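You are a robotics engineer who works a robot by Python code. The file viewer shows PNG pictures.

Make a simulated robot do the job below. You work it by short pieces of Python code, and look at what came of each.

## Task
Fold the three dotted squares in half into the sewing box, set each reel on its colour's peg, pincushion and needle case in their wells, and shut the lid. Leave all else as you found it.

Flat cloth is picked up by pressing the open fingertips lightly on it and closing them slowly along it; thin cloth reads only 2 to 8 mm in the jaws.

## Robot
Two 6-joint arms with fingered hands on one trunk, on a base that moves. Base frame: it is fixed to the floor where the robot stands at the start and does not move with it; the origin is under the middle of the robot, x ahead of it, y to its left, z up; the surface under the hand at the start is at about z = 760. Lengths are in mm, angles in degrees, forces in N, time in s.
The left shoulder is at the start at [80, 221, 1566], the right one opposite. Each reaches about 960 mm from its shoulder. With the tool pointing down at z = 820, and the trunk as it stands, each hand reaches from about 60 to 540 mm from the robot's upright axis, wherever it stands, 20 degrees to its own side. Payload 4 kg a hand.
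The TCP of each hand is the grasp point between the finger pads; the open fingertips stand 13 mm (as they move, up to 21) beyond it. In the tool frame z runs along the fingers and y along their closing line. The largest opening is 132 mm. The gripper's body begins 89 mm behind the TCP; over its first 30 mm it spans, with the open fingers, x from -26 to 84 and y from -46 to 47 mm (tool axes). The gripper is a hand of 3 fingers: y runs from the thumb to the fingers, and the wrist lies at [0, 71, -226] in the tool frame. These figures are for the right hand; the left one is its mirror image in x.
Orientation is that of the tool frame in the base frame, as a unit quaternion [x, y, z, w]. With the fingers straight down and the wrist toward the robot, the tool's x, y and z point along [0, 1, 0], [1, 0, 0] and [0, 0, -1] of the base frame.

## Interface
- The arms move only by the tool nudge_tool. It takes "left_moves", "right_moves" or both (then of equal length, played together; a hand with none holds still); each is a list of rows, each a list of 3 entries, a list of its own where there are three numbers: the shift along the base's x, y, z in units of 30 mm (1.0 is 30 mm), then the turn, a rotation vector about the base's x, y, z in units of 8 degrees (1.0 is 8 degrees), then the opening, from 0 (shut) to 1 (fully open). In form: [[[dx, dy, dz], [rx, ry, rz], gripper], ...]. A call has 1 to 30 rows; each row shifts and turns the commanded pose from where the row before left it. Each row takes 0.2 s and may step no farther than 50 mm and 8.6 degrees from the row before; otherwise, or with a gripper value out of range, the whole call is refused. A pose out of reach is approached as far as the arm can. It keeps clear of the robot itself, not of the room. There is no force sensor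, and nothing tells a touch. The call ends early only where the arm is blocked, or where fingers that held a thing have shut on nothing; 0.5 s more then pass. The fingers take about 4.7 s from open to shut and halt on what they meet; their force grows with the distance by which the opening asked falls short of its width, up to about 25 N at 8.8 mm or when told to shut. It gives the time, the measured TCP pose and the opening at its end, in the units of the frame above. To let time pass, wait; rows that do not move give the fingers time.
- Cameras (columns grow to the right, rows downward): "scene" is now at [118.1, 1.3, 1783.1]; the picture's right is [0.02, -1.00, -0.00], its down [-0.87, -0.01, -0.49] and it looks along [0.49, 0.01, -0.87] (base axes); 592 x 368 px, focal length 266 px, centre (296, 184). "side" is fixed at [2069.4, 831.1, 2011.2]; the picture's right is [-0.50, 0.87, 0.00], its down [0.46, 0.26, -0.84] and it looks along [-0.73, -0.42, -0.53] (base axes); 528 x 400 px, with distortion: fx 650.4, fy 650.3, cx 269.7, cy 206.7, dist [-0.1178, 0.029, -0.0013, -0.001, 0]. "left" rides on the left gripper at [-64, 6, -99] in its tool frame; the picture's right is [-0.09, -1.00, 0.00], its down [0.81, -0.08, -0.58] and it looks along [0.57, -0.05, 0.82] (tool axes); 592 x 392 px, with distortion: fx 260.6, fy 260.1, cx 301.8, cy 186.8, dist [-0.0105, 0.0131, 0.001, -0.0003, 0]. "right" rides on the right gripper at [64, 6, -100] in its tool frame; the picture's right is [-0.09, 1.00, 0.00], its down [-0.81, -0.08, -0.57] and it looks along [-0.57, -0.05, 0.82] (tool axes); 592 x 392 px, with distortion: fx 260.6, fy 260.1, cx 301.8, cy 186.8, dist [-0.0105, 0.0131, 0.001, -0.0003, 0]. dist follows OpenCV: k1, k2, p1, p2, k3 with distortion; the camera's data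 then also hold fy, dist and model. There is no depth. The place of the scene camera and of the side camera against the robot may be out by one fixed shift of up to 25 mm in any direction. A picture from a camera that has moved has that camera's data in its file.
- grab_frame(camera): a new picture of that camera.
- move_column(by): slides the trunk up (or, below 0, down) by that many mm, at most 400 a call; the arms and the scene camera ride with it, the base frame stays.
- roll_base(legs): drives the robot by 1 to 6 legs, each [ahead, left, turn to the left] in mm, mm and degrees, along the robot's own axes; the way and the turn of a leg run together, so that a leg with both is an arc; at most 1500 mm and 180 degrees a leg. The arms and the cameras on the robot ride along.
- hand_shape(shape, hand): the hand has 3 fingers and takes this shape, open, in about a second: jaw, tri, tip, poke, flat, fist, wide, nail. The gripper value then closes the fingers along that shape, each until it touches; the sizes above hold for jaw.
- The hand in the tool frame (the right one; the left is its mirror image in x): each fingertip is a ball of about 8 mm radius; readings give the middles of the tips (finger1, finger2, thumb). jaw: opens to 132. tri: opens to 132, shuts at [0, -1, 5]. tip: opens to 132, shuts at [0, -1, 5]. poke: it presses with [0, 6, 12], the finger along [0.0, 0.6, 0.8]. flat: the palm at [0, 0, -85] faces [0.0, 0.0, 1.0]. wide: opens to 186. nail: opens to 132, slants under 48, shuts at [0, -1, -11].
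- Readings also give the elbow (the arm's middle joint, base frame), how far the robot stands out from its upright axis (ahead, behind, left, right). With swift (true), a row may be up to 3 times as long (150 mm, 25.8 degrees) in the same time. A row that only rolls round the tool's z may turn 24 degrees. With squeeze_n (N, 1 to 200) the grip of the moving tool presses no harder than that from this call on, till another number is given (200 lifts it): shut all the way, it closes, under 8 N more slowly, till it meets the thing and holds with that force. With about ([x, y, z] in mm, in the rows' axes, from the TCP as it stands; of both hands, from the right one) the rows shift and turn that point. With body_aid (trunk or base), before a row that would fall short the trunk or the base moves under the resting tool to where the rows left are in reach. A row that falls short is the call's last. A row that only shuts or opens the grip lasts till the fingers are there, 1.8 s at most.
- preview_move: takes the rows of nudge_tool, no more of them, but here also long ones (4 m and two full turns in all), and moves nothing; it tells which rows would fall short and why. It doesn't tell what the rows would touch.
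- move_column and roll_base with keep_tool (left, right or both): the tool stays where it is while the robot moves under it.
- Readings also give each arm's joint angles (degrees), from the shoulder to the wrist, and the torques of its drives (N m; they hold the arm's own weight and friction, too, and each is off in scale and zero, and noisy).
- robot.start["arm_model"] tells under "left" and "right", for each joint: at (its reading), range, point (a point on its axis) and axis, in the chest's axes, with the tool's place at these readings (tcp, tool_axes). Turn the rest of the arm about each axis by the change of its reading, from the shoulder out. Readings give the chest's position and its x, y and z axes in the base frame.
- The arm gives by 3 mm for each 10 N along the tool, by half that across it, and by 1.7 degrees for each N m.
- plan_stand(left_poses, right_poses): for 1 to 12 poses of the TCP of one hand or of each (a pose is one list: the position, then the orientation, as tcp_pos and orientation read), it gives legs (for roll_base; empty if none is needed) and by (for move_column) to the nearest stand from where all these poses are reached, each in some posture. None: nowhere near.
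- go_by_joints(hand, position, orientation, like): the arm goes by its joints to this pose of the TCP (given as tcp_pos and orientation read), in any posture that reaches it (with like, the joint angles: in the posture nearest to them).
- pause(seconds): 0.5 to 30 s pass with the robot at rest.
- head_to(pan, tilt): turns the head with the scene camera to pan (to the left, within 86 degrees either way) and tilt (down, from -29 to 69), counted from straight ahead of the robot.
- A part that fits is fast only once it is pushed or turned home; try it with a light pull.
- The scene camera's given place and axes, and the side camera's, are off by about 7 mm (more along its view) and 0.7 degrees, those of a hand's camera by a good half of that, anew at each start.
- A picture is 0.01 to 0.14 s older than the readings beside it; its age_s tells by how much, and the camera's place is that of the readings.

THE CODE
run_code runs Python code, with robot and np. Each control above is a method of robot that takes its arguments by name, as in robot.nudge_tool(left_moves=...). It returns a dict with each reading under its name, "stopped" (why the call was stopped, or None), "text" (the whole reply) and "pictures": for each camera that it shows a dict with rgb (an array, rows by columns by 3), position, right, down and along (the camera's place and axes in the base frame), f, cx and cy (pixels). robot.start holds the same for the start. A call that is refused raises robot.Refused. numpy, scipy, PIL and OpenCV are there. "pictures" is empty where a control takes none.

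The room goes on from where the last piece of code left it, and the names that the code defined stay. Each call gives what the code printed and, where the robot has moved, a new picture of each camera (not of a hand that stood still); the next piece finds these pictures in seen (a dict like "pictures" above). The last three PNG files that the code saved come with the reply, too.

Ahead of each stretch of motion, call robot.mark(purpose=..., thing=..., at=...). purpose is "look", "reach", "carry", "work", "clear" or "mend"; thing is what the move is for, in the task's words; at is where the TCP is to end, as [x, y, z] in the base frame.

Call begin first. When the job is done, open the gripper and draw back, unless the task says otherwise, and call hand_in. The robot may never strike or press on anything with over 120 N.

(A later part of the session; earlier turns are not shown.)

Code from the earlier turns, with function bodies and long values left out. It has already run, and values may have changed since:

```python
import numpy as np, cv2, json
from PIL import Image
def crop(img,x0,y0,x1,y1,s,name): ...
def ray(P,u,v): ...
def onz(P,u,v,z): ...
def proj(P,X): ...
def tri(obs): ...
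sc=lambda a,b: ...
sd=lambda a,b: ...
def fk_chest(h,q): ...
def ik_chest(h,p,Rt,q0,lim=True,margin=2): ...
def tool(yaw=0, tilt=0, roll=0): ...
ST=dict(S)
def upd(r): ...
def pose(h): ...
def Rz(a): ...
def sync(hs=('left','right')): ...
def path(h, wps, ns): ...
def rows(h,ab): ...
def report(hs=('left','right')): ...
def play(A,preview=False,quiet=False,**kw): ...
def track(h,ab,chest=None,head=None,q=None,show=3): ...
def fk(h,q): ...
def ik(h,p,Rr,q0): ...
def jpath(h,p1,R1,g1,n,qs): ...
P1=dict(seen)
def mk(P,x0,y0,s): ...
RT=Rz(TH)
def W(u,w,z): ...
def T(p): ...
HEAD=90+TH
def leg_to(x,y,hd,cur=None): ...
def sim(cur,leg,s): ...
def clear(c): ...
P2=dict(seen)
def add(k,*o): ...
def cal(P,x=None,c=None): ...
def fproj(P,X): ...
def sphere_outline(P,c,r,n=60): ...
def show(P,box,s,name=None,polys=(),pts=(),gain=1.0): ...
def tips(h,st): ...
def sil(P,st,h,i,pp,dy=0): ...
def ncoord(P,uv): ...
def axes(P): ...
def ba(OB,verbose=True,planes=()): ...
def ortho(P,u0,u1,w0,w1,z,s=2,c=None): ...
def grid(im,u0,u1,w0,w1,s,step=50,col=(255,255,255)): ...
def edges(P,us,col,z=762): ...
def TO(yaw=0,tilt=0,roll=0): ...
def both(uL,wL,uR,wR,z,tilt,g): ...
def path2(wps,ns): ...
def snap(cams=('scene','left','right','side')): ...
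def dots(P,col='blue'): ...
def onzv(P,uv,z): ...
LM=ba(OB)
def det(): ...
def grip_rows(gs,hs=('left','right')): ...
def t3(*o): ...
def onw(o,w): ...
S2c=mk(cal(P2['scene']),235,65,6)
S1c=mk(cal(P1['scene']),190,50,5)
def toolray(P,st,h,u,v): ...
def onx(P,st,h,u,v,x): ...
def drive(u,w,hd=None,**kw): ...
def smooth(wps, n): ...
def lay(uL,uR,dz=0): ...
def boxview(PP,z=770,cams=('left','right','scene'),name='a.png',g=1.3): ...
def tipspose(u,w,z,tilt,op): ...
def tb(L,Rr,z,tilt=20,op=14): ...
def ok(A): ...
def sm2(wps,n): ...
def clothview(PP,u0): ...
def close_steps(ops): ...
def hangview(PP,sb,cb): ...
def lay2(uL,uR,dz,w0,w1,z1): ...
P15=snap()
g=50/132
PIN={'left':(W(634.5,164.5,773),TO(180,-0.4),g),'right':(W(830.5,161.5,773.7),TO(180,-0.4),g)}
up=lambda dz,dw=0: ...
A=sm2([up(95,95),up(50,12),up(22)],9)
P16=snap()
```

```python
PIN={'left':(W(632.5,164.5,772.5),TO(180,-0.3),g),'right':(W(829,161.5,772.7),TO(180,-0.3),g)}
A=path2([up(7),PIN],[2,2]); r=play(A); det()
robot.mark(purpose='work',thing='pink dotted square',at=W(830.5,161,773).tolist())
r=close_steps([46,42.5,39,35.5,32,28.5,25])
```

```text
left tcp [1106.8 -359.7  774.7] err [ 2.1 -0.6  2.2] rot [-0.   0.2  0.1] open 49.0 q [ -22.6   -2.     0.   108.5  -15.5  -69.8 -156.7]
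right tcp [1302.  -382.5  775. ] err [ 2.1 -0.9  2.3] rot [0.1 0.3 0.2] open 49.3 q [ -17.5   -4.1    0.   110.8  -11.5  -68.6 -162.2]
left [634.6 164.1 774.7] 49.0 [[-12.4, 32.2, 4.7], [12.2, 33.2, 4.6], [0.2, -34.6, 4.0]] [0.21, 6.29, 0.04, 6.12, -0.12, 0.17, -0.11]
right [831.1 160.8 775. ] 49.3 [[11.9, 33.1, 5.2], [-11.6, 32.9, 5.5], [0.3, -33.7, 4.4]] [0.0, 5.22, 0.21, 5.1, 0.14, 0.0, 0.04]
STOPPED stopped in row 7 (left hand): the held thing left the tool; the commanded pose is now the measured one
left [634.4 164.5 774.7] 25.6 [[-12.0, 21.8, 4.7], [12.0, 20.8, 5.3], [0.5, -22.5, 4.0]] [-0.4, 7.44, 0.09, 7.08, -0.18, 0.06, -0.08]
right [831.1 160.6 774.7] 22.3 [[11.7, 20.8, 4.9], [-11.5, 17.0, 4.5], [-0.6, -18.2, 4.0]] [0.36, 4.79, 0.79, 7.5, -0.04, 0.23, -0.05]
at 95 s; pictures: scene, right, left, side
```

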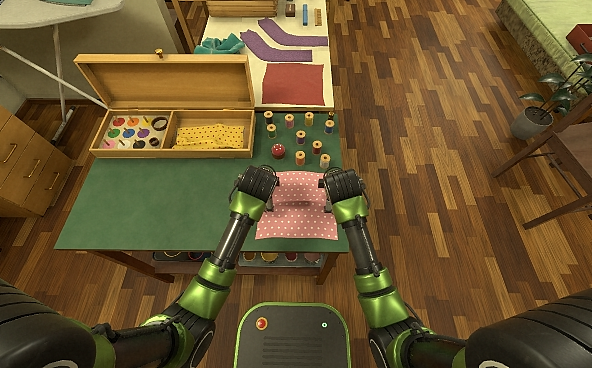

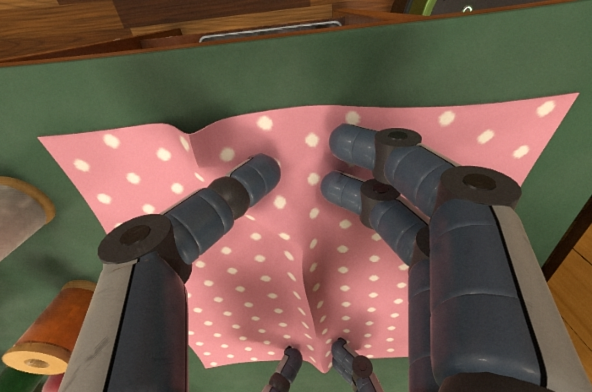

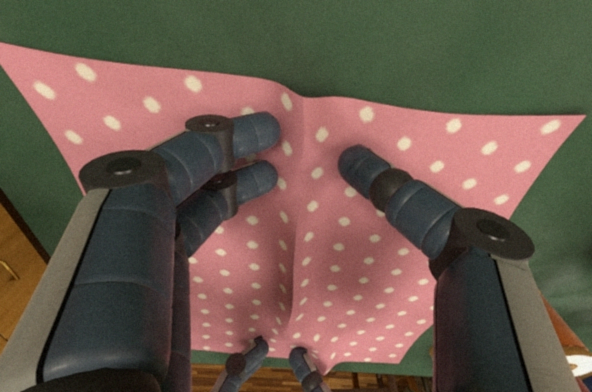

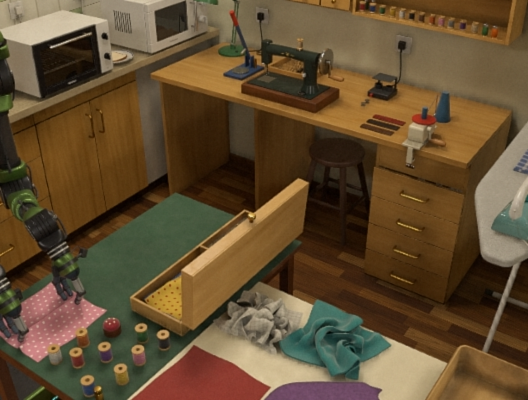

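```python
P17=snap(); clothview(P17,570)
```

```text
at 95 s; pictures: a.png
```

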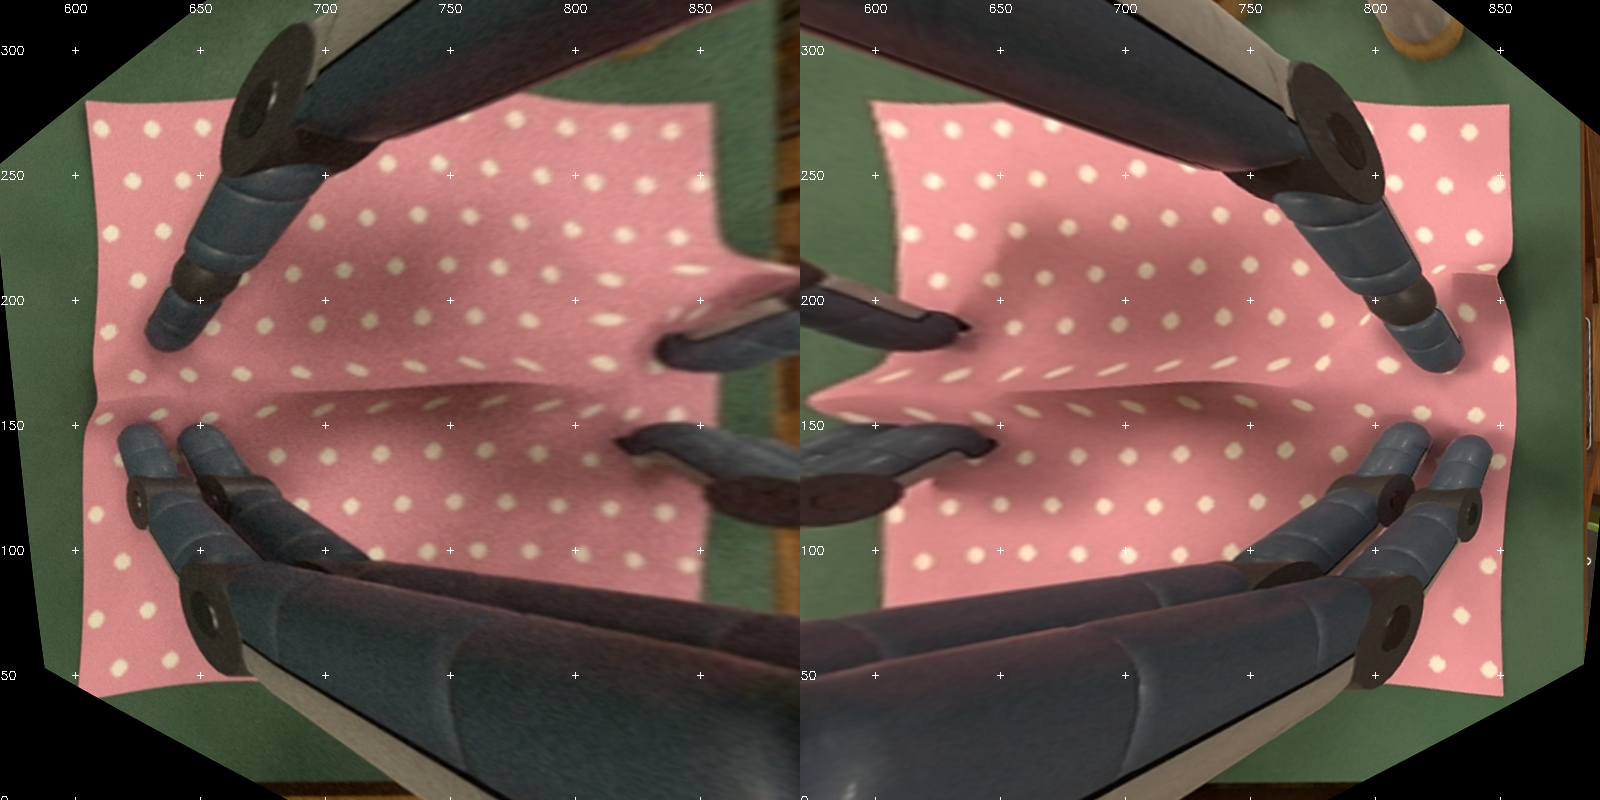

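```python
PIN={'left':(W(632.5,164.5,772.3),TO(180,-0.3),0),'right':(W(829.5,161.5,772.3),TO(180,-0.3),0)}
A={'left':[(*PIN['left'][:2],o/132) for o in (25.5,22,19,16,12.5,0)],'right':[(*PIN['right'][:2],o/132) for o in (22.3,22.3,19,16,12.5,0)]}
r=play(A); det()
```

```text
left tcp [1104.7 -359.3  771.9] err [-0.  -0.2 -0.4] rot [-0.   0.1  0.1] open 11.2 q [ -22.2   -2.2    0.   108.3  -15.2  -69.3 -157. ]
right tcp [1299.8 -382.   772.9] err [-0.6 -0.3  0.6] rot [-0.   0.4  0.2] open 10.6 q [ -17.8   -4.1    0.   110.4  -11.6  -68.4 -161.9]
left [632.5 164.3 771.9] 11.2 [[-12.4, 8.2, 2.3], [12.2, 7.1, 1.8], [0.2, -4.9, -1.6]] [0.34, 7.75, 0.1, 7.68, -0.73, 0.38, -0.24]
right [828.9 161.1 772.9] 10.6 [[12.1, 7.1, 2.4], [-12.6, 8.4, 2.4], [0.3, -6.9, -0.2]] [0.39, 5.45, -0.2, 5.65, -0.45, 0.26, -0.21]
at 98 s; pictures: scene, right, left, side
```

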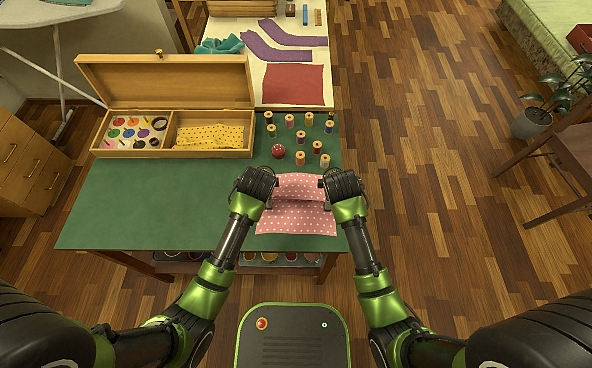

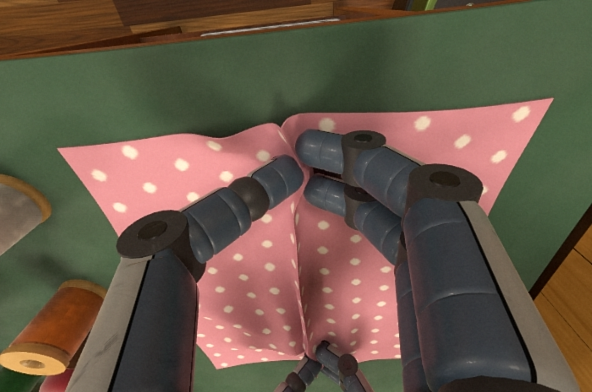

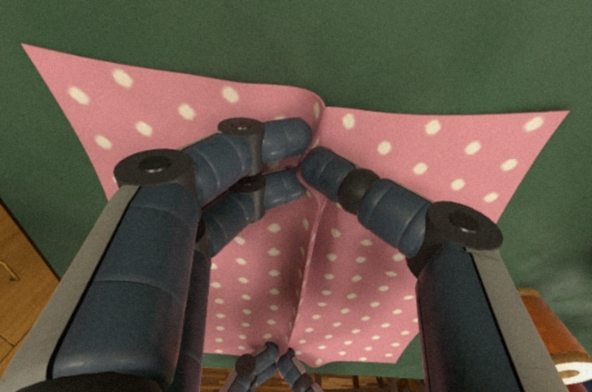

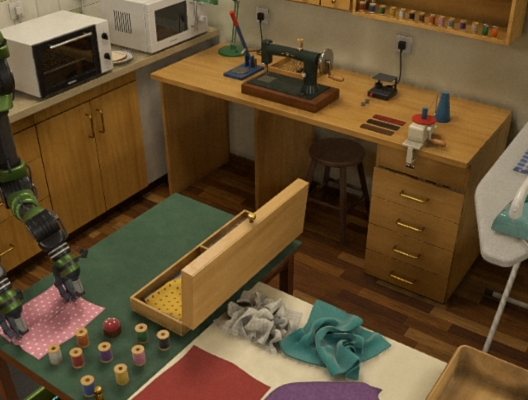

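```python
P17=snap(); clothview(P17,570)
```

```text
at 98 s; pictures: a.png
```

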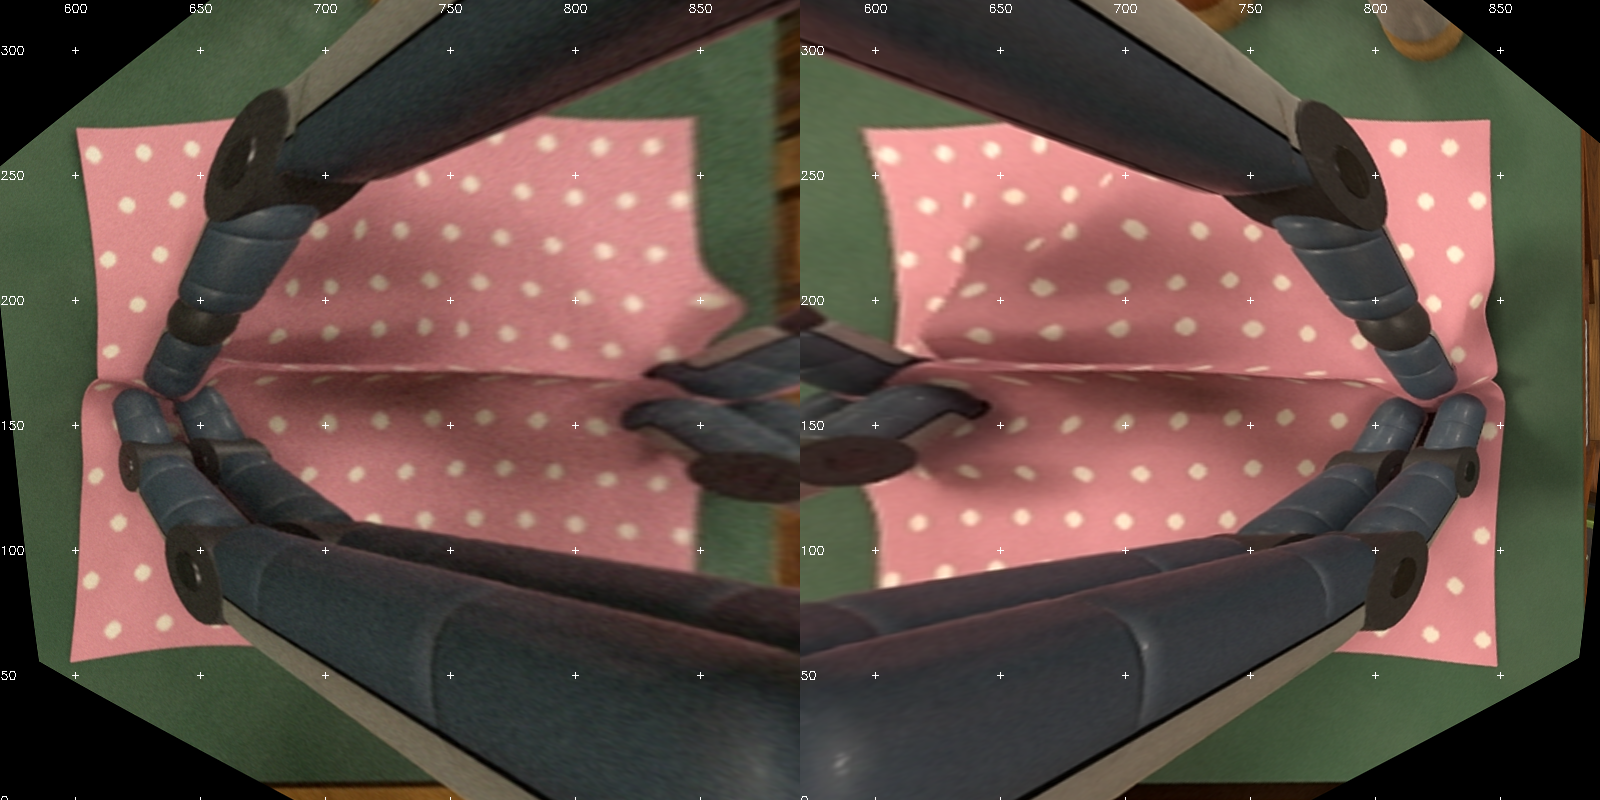

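```python
robot.mark(purpose='carry',thing='pink dotted square',at=W(504,385,815).tolist())
A=sm2([both(632,164.5,829,162,790,0,0),both(630,168,828,167,850,0,0),both(622,182,820,182,925,2,0),both(617,200,815,200,960,3,0)],12)
if ok(A):
    r=play(A); det()
    r=drive(406,-319); det()
```

```text
left tcp [1092.9 -322.   959.4] err [ 0.1  0.3 -0.6] rot [-0.2 -0.1 -0. ] open 7.6 q [ -18.6   12.3    0.   124.8  -12.7  -95.6 -167.2]
right tcp [1289.2 -341.   959.8] err [-0.6  0.9 -0.2] rot [-0.2  0.3 -0. ] open 10.1 q [ -18.8   12.6    0.   124.5  -12.5  -95.6 -167.2]
left [617.1 200.3 959.4] 7.6 [[-11.1, 8.4, 2.5], [12.2, 6.2, 3.1], [-0.1, -4.0, -0.2]] [1.14, 11.66, 0.13, 6.28, -0.77, 0.28, -0.36]
right [814.3 200.9 959.8] 10.1 [[12.2, 6.5, 1.6], [-12.6, 8.4, 2.4], [0.3, -6.9, -0.2]] [0.74, 9.67, 0.3, 6.46, -0.64, 0.09, -0.34]
base [ 409.5 -318.1] -0.8999999999999915
left [319.3 202.6 959.4] 7.6 [[-11.1, 8.4, 2.5], [12.2, 6.2, 3.1], [-0.1, -4.0, -0.2]] [1.33, 10.8, 0.12, 6.86, -0.72, 0.43, -0.35]
right [516.4 201.2 959.2] 10.1 [[12.2, 6.5, 1.6], [-12.6, 8.4, 2.4], [0.3, -6.9, -0.2]] [0.09, 9.39, 0.29, 5.39, -0.66, 0.12, -0.28]
at 103 s; pictures: scene, right, left, side
```

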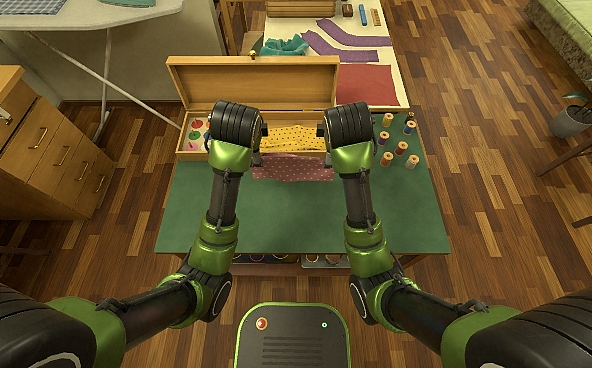

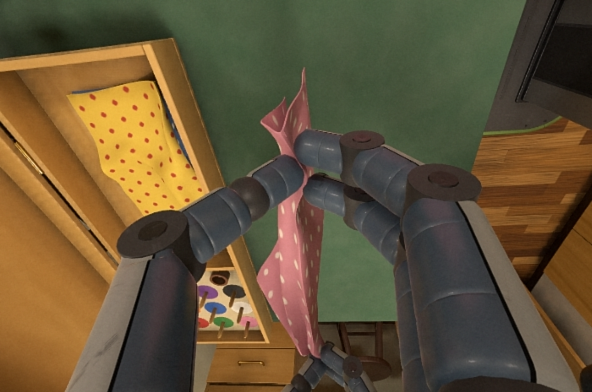

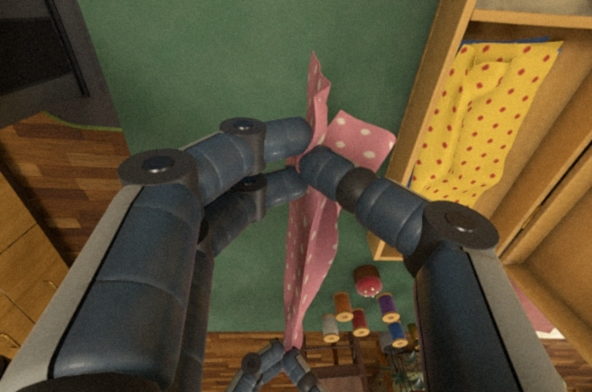

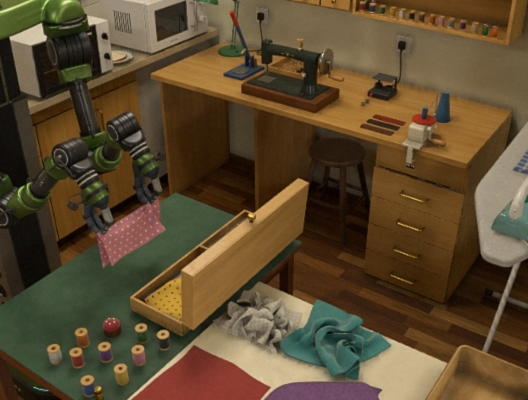

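```python
P18=snap(); hangview(P18,(75,180,185,280),(240,135,350,205))
show(P18['left'],(280,40,440,220),5,'c.png',gain=1.2)
```

```text
at 103 s; pictures: a.png, b.png, c.png
```

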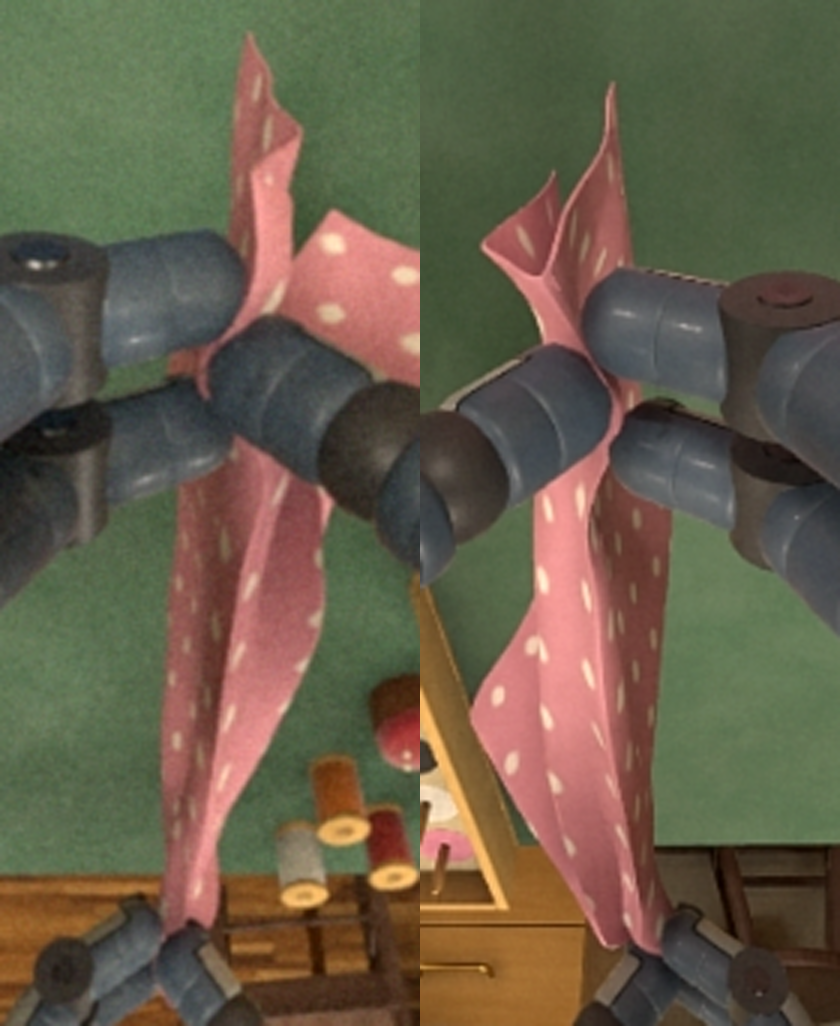

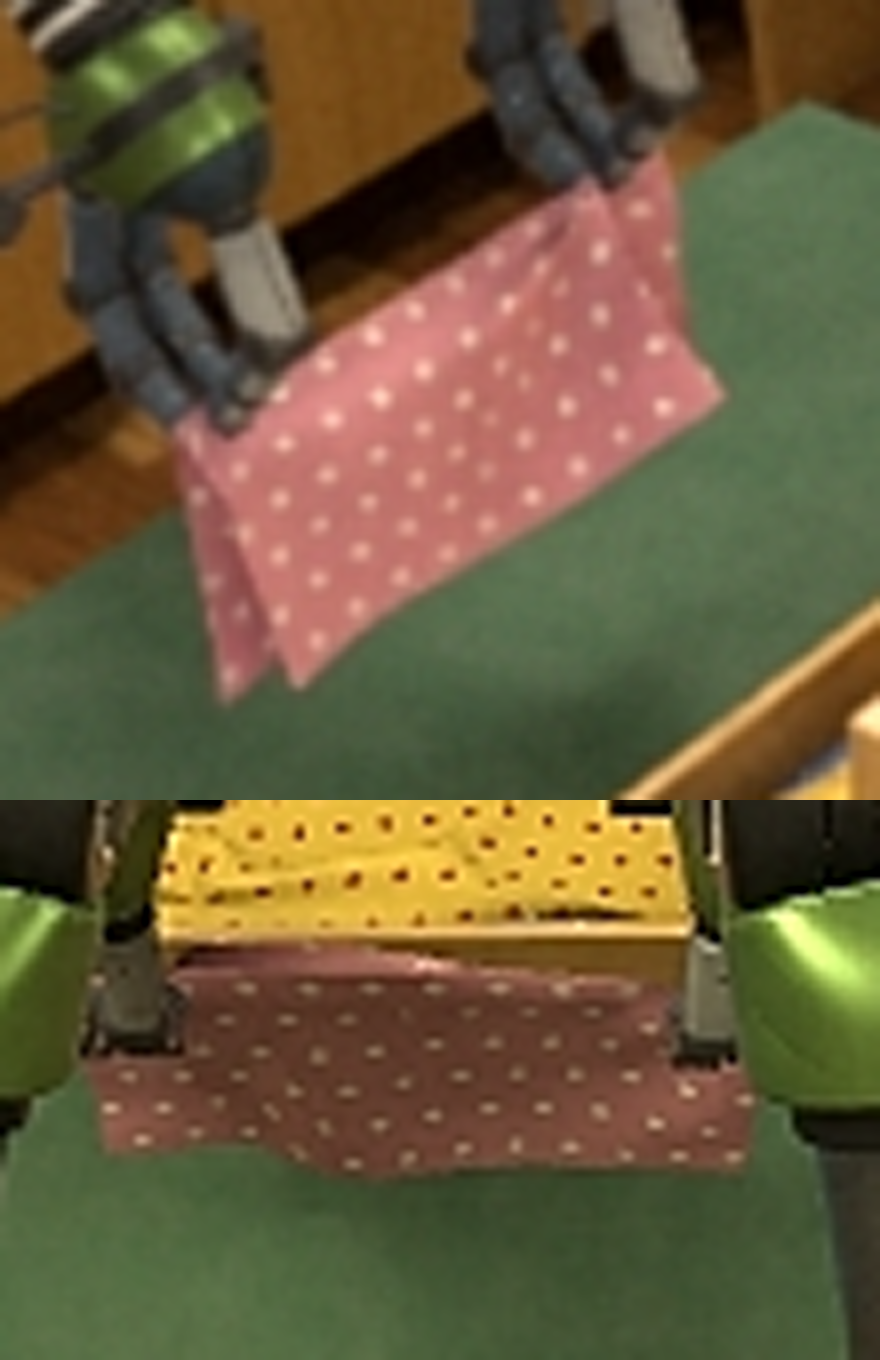

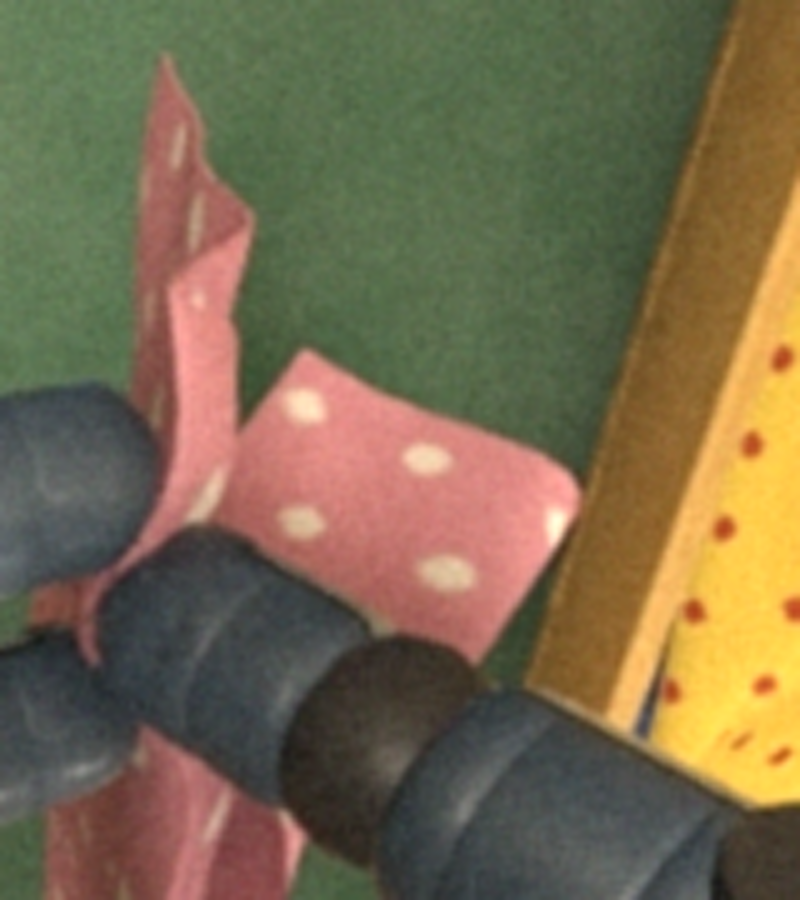

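```python
A=lay2(307,505,3,486,381,817)
if ok(A): r=play(A); det()
```

```text
left tcp [ 801.4 -111.2  816.2] err [-0.9  0.2 -0.8] rot [ 0.2 -0.5 -0.1] open 7.4 q [ -11.1   28.8    0.    73.9   -8.1  -63.  -167.2]
right tcp [ 997.3 -130.8  816.4] err [-2.   0.2 -0.6] rot [-0.1  0.  -0. ] open 9.7 q [ -13.9   30.4    0.    71.3   -9.6  -62.7 -165.3]
left [306.1 381.1 816.2] 7.4 [[-12.4, 6.4, 2.9], [12.2, 6.2, 3.1], [-0.1, -4.0, -0.2]] [1.07, 17.18, 0.11, 8.4, -0.86, 0.26, -0.3]
right [502.9 381.  816.4] 9.7 [[12.2, 6.5, 1.6], [-12.6, 8.4, 2.4], [0.3, -7.1, 1.4]] [0.79, 15.23, -0.13, 7.98, -0.62, -0.02, -0.33]
at 110 s; pictures: scene, right, left, side
```

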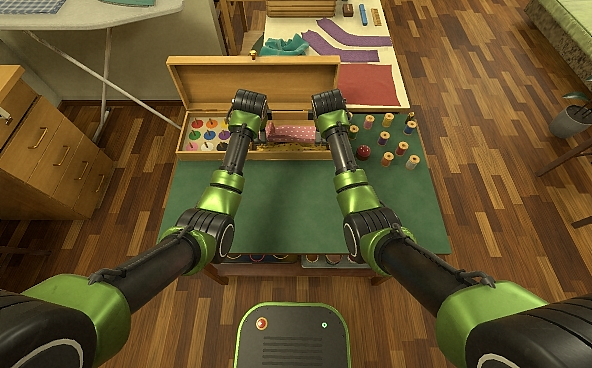

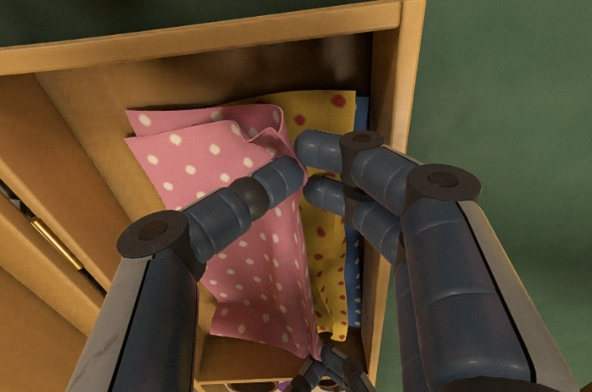

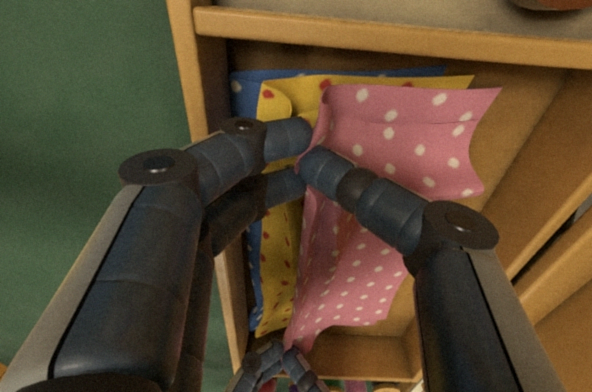

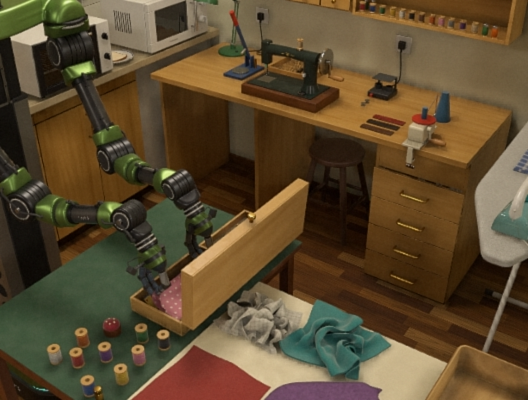

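```python
P19=snap(); boxview(P19,777,g=1.0)
```

```text
at 110 s; pictures: a.png
```

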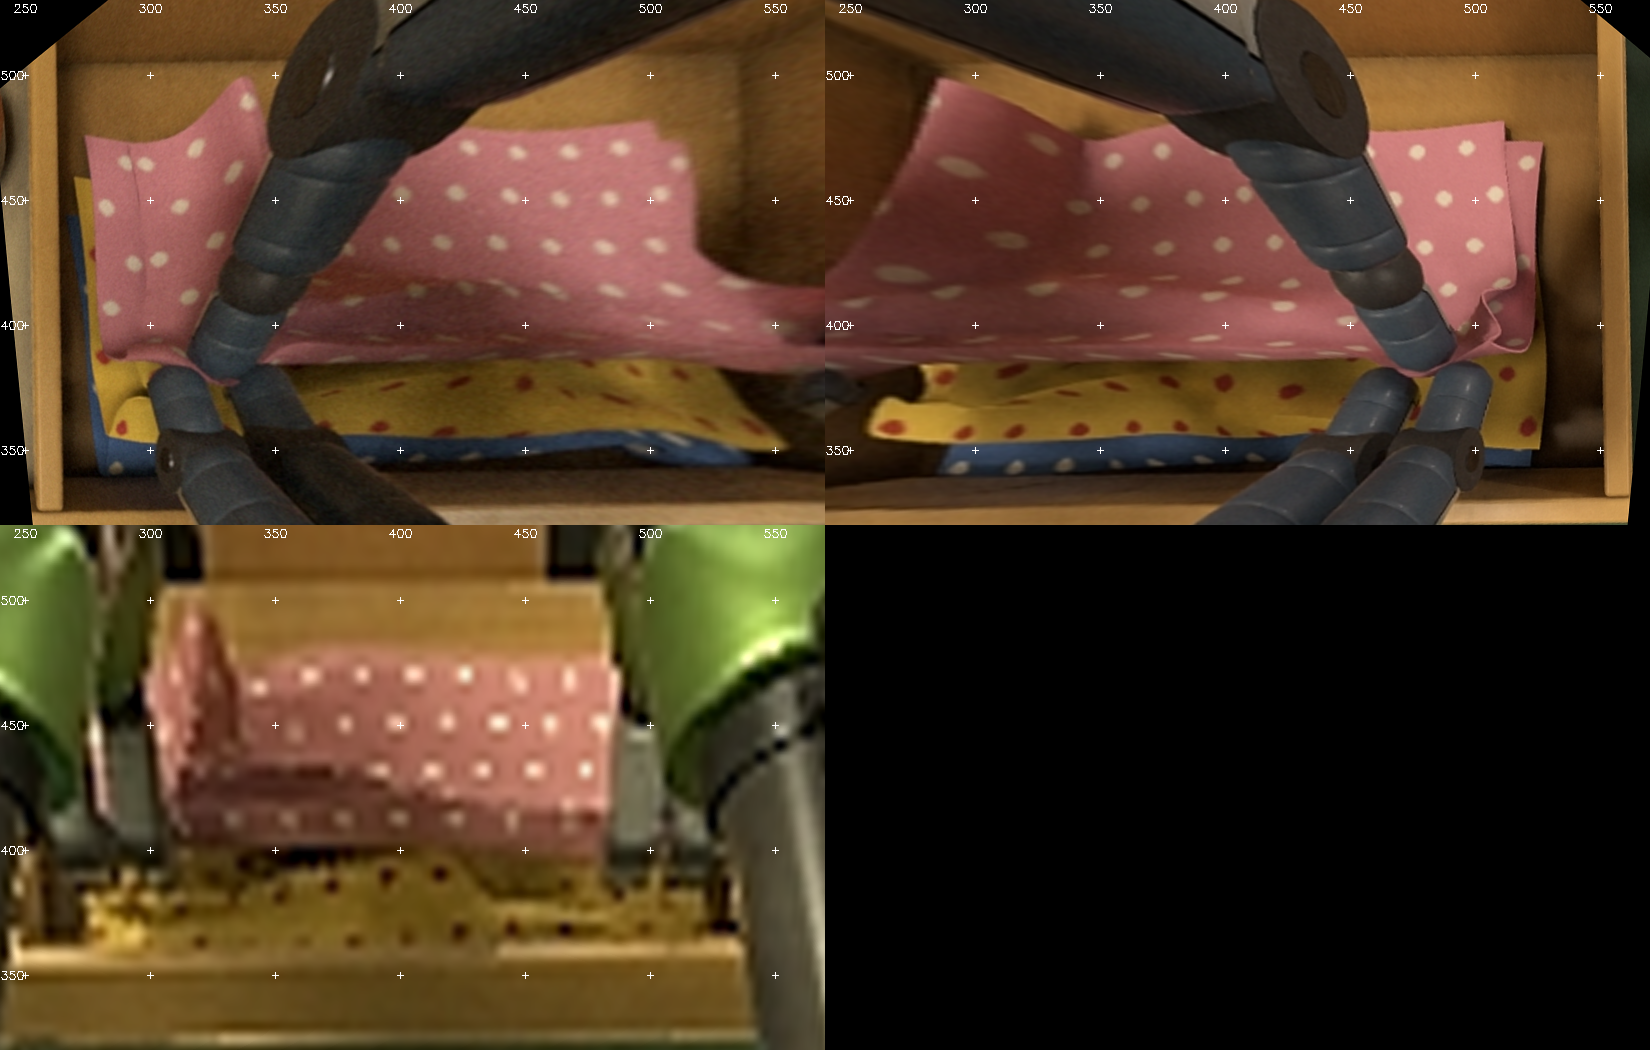

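```python
robot.mark(purpose='clear',thing='pink dotted square',at=W(504,360,890).tolist())
g=28/132
A=path2([both(306,376,507,376,816,0,0),both(306,376,507,376,816,0,g),both(306,373,507,373,832,0,g),both(306,360,506,360,890,0,g)],[1,1,2,3])
if ok(A): r=play(A); det()
```

```text
left tcp [ 797.9 -132.   889.8] err [-1.3  0.2 -0.2] rot [ 0.2 -0.5 -0.1] open 28.1 q [ -11.4   28.     0.    87.6   -7.7  -75.8 -168.8]
right tcp [ 996.8 -151.8  889.6] err [-1.5  0.2 -0.4] rot [-0.1 -0.1 -0. ] open 28.3 q [ -14.3   29.5    0.    85.2   -9.1  -75.6 -167.2]
left [304.6 360.  889.8] 28.1 [[-11.4, 21.2, 4.5], [11.7, 22.5, 5.2], [0.1, -22.5, 4.8]] [-0.33, 17.5, 0.15, 7.45, -0.17, 0.38, -0.1]
right [504.5 360.1 889.6] 28.3 [[12.8, 22.4, 4.8], [-12.4, 21.4, 4.5], [-0.4, -24.5, 4.1]] [0.3, 15.5, 0.49, 7.24, -0.07, 0.18, 0.0]
at 112 s; pictures: scene, right, left, side
```

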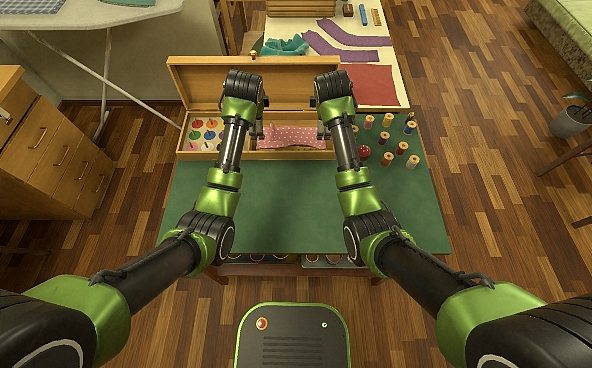

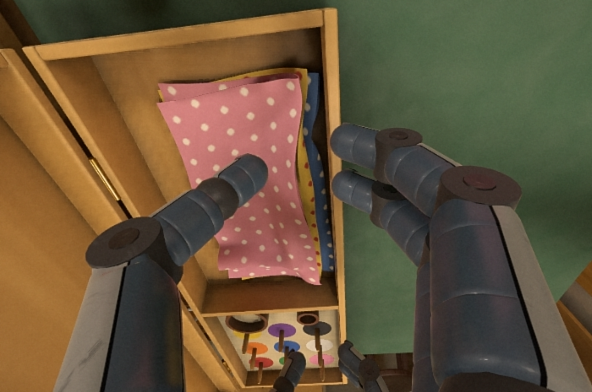

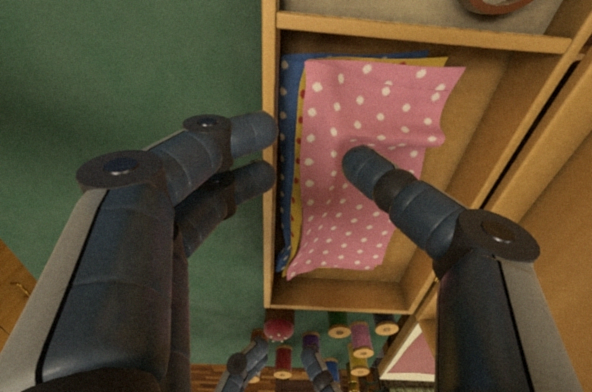

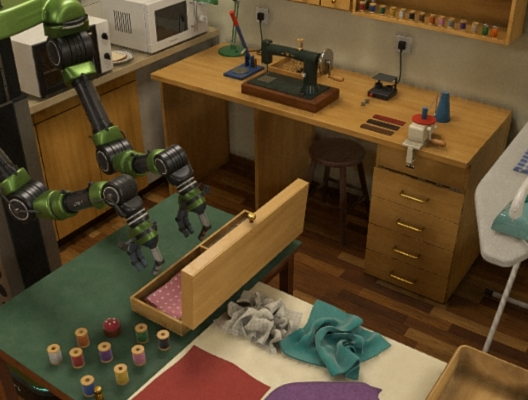

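```python
P20=snap(); boxview(P20,777,g=1.0)
```

```text
at 112 s; pictures: a.png
```

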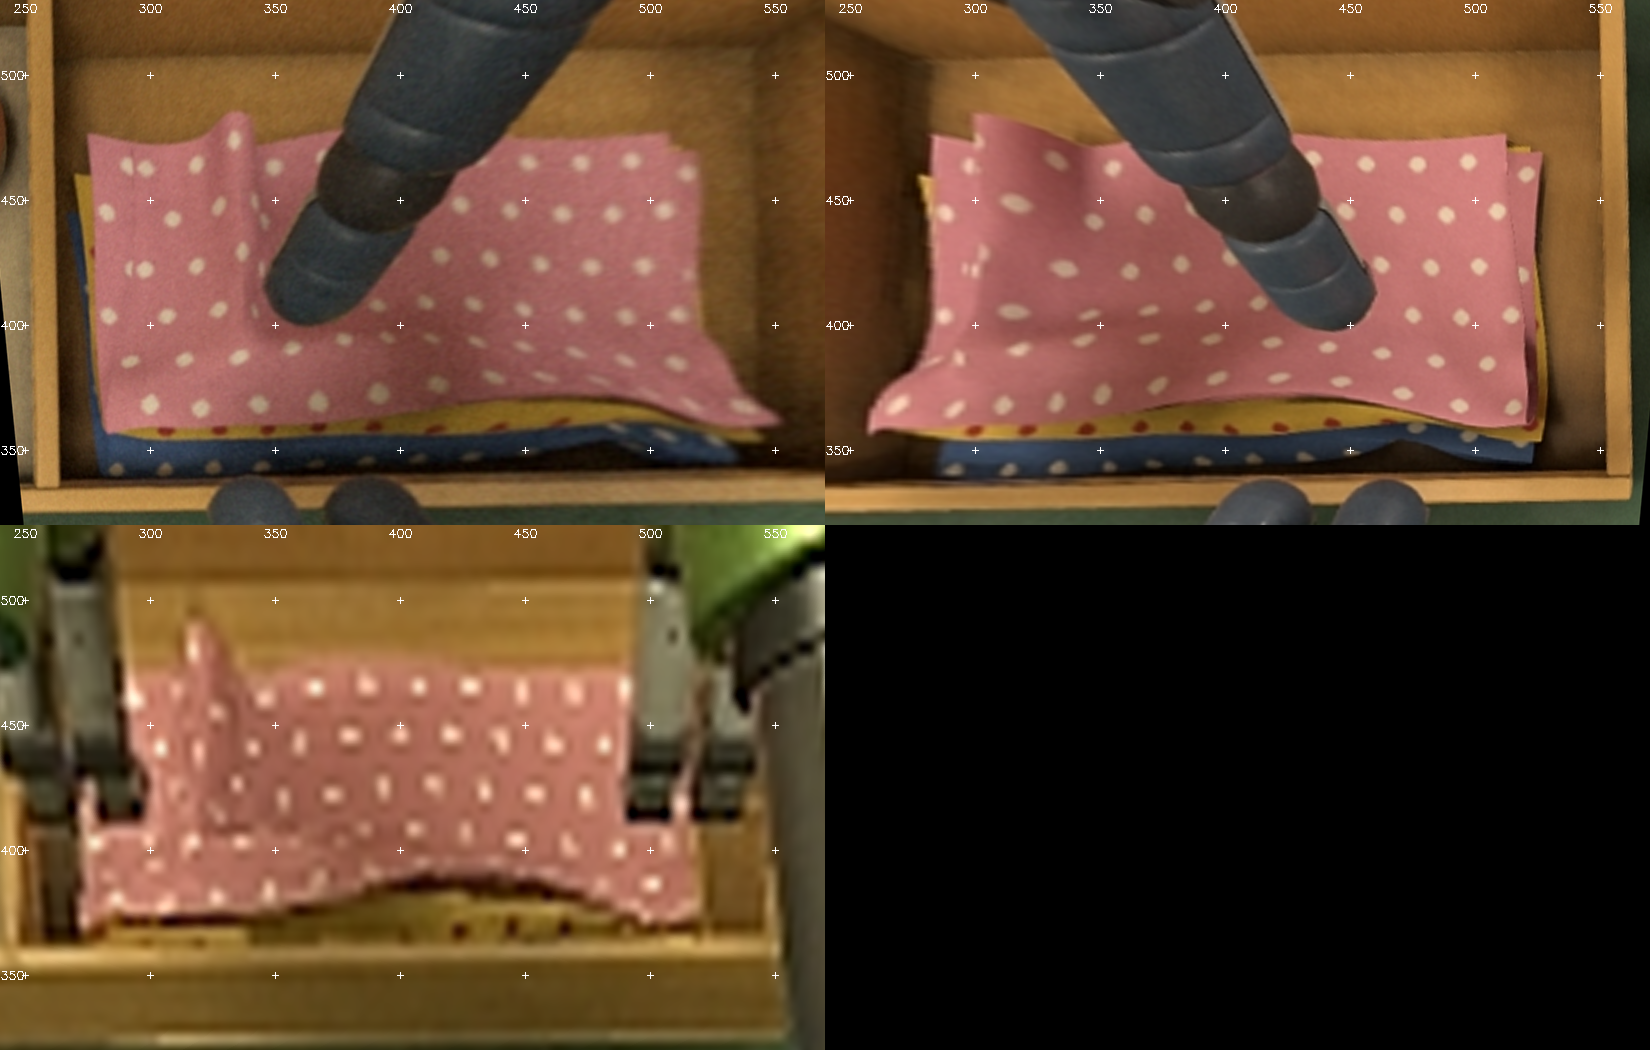

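```python
REEL={k[2:]:T(LM[k])[:2] for k in LM if k.startswith('t_') and k!='t_knob'}; REEL['pin']=np.array([637,345.])
PEG={k[2:]:T(LM[k])[:2] for k in LM if k.startswith('d_')}; PEG['pin']=np.array([210,462.]); PEG['needle']=np.array([210,378.])
def TD(th): return TO(180+th)     # thumb direction th degrees left of +w
def ik_at(u,w,z,th,stand,q0):
    bu,bw,phi,zs=stand; hd=HEAD+phi; ch=W(bu,bw,zs-4)+Rz(hd)@[5,0,0]
    q,e=ik_chest('right',Rz(-hd)@(W(u,w,z)-ch),Rz(-hd)@TD(th),q0)
    return q,e,T(Rz(hd)@fk_chest('right',q)[2][3]+ch)
def test(stand,verbose=False):
    worst=[99,999,99,99]
    bu,bw,phi,zs=stand; su=bu+221*np.cos(np.radians(phi))-80*np.sin(np.radians(phi)); sw=bw+80*np.cos(np.radians(phi))+221*np.sin(np.radians(phi))
    for nm,(u,w),z in [(k,REEL[k],795) for k in REEL]+[('p'+k,PEG[k],822) for k in PEG]+[('mid',(430,400),890)]:
        az=np.degrees(np.arctan2(su-u,w-sw)); th=az-(22 if nm[0]!='p' or nm in('pin','pink','purple') else 22)
        q,e,el=ik_at(u,w,z,th,stand,[phi-az,30,0,70,-15,-60,-155])
        if verbose: print(nm,round(th),q,round(e,1),el)
        worst=[min(worst[0],q[3]-e*5),min(worst[1],el[2]),min(worst[2],107-q[0]),min(worst[3],172+q[6])]
    return np.round([su,sw]),np.round(worst)
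for phi in (45,55,62,68):
    ext=(290-110)*(np.cos(np.radians(phi))+np.sin(np.radians(phi)))+110
    for su in (440,470):
        bu=su-(221*np.cos(np.radians(phi))-80*np.sin(np.radians(phi)))
        for zs in (1200,1250): print(phi,round(bu),round(-ext-5),zs,test((bu,-ext-5,phi,zs)))
c=cal(P20['scene'])
for z in (150,200,250): print(z,[T(onz(c,*uv,z))[:2] for uv in [(294,302),(235,360),(353,360),(243,315),(345,315)]])
print(ST['robot x, y, heading'],T([*ST['robot x, y, heading'][:2],0]))
R1c=mk(cal(P1['right']),40,40,3)
print('legs',T(onz(*R1c(460,215),0)),T(onz(*R1c(975,12),0)),'shelf',[T(onz(*R1c(700,160),z)) for z in (100,150,200)])
print('white table corner',t3(S2c(1372,347),S1c(757,124),R1c(472,903)))
```

```text
45 340 -370 1200 (array([ 440., -157.]), array([-65., 860.,  26.,   9.]))
45 340 -370 1250 (array([ 440., -157.]), array([-123.,  901.,   26.,   11.]))
45 370 -370 1200 (array([ 470., -157.]), array([ -4., 856.,  28.,   9.]))
45 370 -370 1250 (array([ 470., -157.]), array([-62., 898.,  28.,  11.]))
55 379 -366 1200 (array([ 440., -139.]), array([ -4., 854.,  15.,   9.]))
55 379 -366 1250 (array([ 440., -139.]), array([-62., 895.,  15.,  11.]))
55 409 -366 1200 (array([ 470., -139.]), array([ 32., 850.,  17.,   9.]))
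55 409 -366 1250 (array([ 470., -139.]), array([ -0., 892.,  17.,  11.]))
62 407 -358 1200 (array([ 440., -126.]), array([ 28., 849.,   7.,   8.]))
62 407 -358 1250 (array([ 440., -126.]), array([-18., 891.,   7.,  10.]))
62 437 -358 1200 (array([ 470., -126.]), array([ 41., 846.,   9.,   9.]))
62 437 -358 1250 (array([ 470., -126.]), array([ 29., 888.,   9.,  11.]))
68 431 -349 1200 (array([ 440., -114.]), array([ 36., 846.,   2.,   8.]))
68 431 -349 1250 (array([ 440., -114.]), array([ 20., 888.,   2.,  10.]))
68 461 -349 1200 (array([ 470., -114.]), array([ 46., 843.,   3.,   8.]))
68 461 -349 1250 (array([ 470., -114.]), array([ 37., 885.,   3.,  10.]))
150 [array([408.7, -72.3]), array([ 153.6, -307.7]), array([ 669.6, -302.7]), array([ 169.7, -130.6]), array([ 648.9, -126.2])]
200 [array([409.2, -77. ]), array([ 163.3, -304. ]), array([ 660.7, -299.2]), array([ 178.8, -133.3]), array([ 640.8, -129. ])]
250 [array([409.7, -81.8]), array([ 173. , -300.3]), array([ 651.9, -295.7]), array([ 187.9, -135.9]), array([ 632.7, -131.8])]
[834.6, -817.1, 83.4] [ 409.2 -318.     0. ]
legs [838.   31.5   0. ] [20.9 24.7  0. ] shelf [array([431.8,  58.9, 100. ]), array([422.2,  48.1, 150. ]), array([412.5,  37.3, 200. ])]
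white table corner (array([853.7, 565.6, 787.7]), [3.5, 3.1, 1.7])
at 112 s; pictures: none, as the robot has not moved
```

```python
for phi in (35,45,52):
    for su in (455,475):
        bu=su-(221*np.cos(np.radians(phi))-80*np.sin(np.radians(phi)))
        print(phi,round(bu),test((bu,-318,phi,1235)))
test((365,-318,48,1235),True)
a=show(P16['right'],(0,140,120,392),5,gain=1.3); b=show(P17['right'],(0,140,120,392),5,gain=1.3); c_=show(P2['right'],(0,100,120,352),5,gain=1.3)
Image.fromarray(np.hstack([a,b,c_])).save('a.png')
show(P19['scene'],(340,100,440,180),12,'b.png')
```

```text
35 320 (array([ 455., -126.]), array([ 26., 877.,  35.,  10.]))
35 340 (array([ 475., -126.]), array([ 35., 875.,  37.,  10.]))
45 355 (array([ 455., -105.]), array([ 40., 871.,  24.,  10.]))
45 375 (array([ 475., -105.]), array([ 46., 869.,  26.,  10.]))
52 382 (array([455., -95.]), array([ 45., 869.,  16.,   9.]))
52 402 (array([475., -95.]), array([ 51., 867.,  18.,   9.]))
blue -56 [  79.9   42.2    0.    61.1  -16.9  -66.8 -154.1] 0.0 [600.9 137.5 979. ]
yellow -49 [  72.9   40.8    0.    63.4  -16.8  -67.8 -154.4] 0.0 [568.  148.7 972.8]
pink -44 [  67.4   33.7    0.    76.   -16.4  -73.  -155.9] 0.0 [532.3 126.2 940.8]
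black -37 [  60.    31.8    0.    79.1  -16.3  -74.3 -156.2] 0.0 [500.7 125.1 933.1]
green -40 [  62.9   23.1    0.    93.4  -16.1  -79.7 -157.5] 0.0 [499.4  76.  901.5]
purple -51 [  73.9   25.7    0.    89.3  -16.2  -78.2 -157.2] 0.0 [538.7  77.4 910.2]
red -58 [  81.    24.7    0.    90.9  -16.1  -78.8 -157.3] 0.0 [556.8  60.7 906.7]
white -64 [  86.5   20.6    0.    97.4  -16.1  -81.1 -157.8] 0.0 [556.7  31.2 893.6]
orange -56 [  78.2   14.6    0.   106.1  -16.2  -83.8 -158.4] 0.0 [518.7  13.8 878.2]
needle -55 [  78.6   52.2    0.    42.2  -18.2  -58.3 -151.3] 0.0 [ 615.6  175.1 1031.7]
pin -44 [  66.9   10.8    0.   111.4  -16.3  -85.3 -158.6] 0.0 [487.2   1.8 870.1]
pblue 12 [  11.6   32.8    0.    82.   -15.9  -78.1 -157.3] 0.0 [313.2  89.4 937.5]
ppurple 7 [  15.9   28.7    0.    89.   -15.9  -80.9 -158. ] 0.0 [339.3  80.7 921.2]
porange 9 [  14.4   40.4    0.    68.6  -16.2  -72.5 -155.8] 0.0 [302.4 126.6 971.2]
pred 13 [  10.7   46.     0.    58.3  -16.6  -67.9 -154.5] 0.0 [273.6 135.5 998.9]
pgreen 16 [   7.9   37.8    0.    73.3  -16.1  -74.5 -156.3] 0.0 [285.3  98.7 959.1]
pyellow 5 [  18.4   36.     0.    76.5  -16.   -75.8 -156.7] 0.0 [328.6 118.3 951. ]
ppink 19 [   4.5   31.2    0.    84.7  -15.9  -79.2 -157.5] 0.0 [296.6  64.8 931.1]
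pwhite 15 [   8.4   26.4    0.    92.8  -15.9  -82.4 -158.3] 0.0 [324.9  54.8 912.9]
pblack 10 [  12.8   22.2    0.    99.6  -15.9  -84.9 -158.8] 0.0 [350.8  44.6 899. ]
ppin 1 [  21.9   30.7    0.    85.6  -15.9  -79.6 -157.7] 0.0 [354.  101.3 929. ]
pneedle 5 [  17.9   20.     0.   103.   -15.9  -86.1 -159.1] 0.0 [370.3  41.9 892.4]
mid -19 [  41.9   21.2    0.   114.7  -16.3  -98.5 -162.5] 0.0 [434.4  70.  895.8]
at 112 s; pictures: a.png, b.png
```

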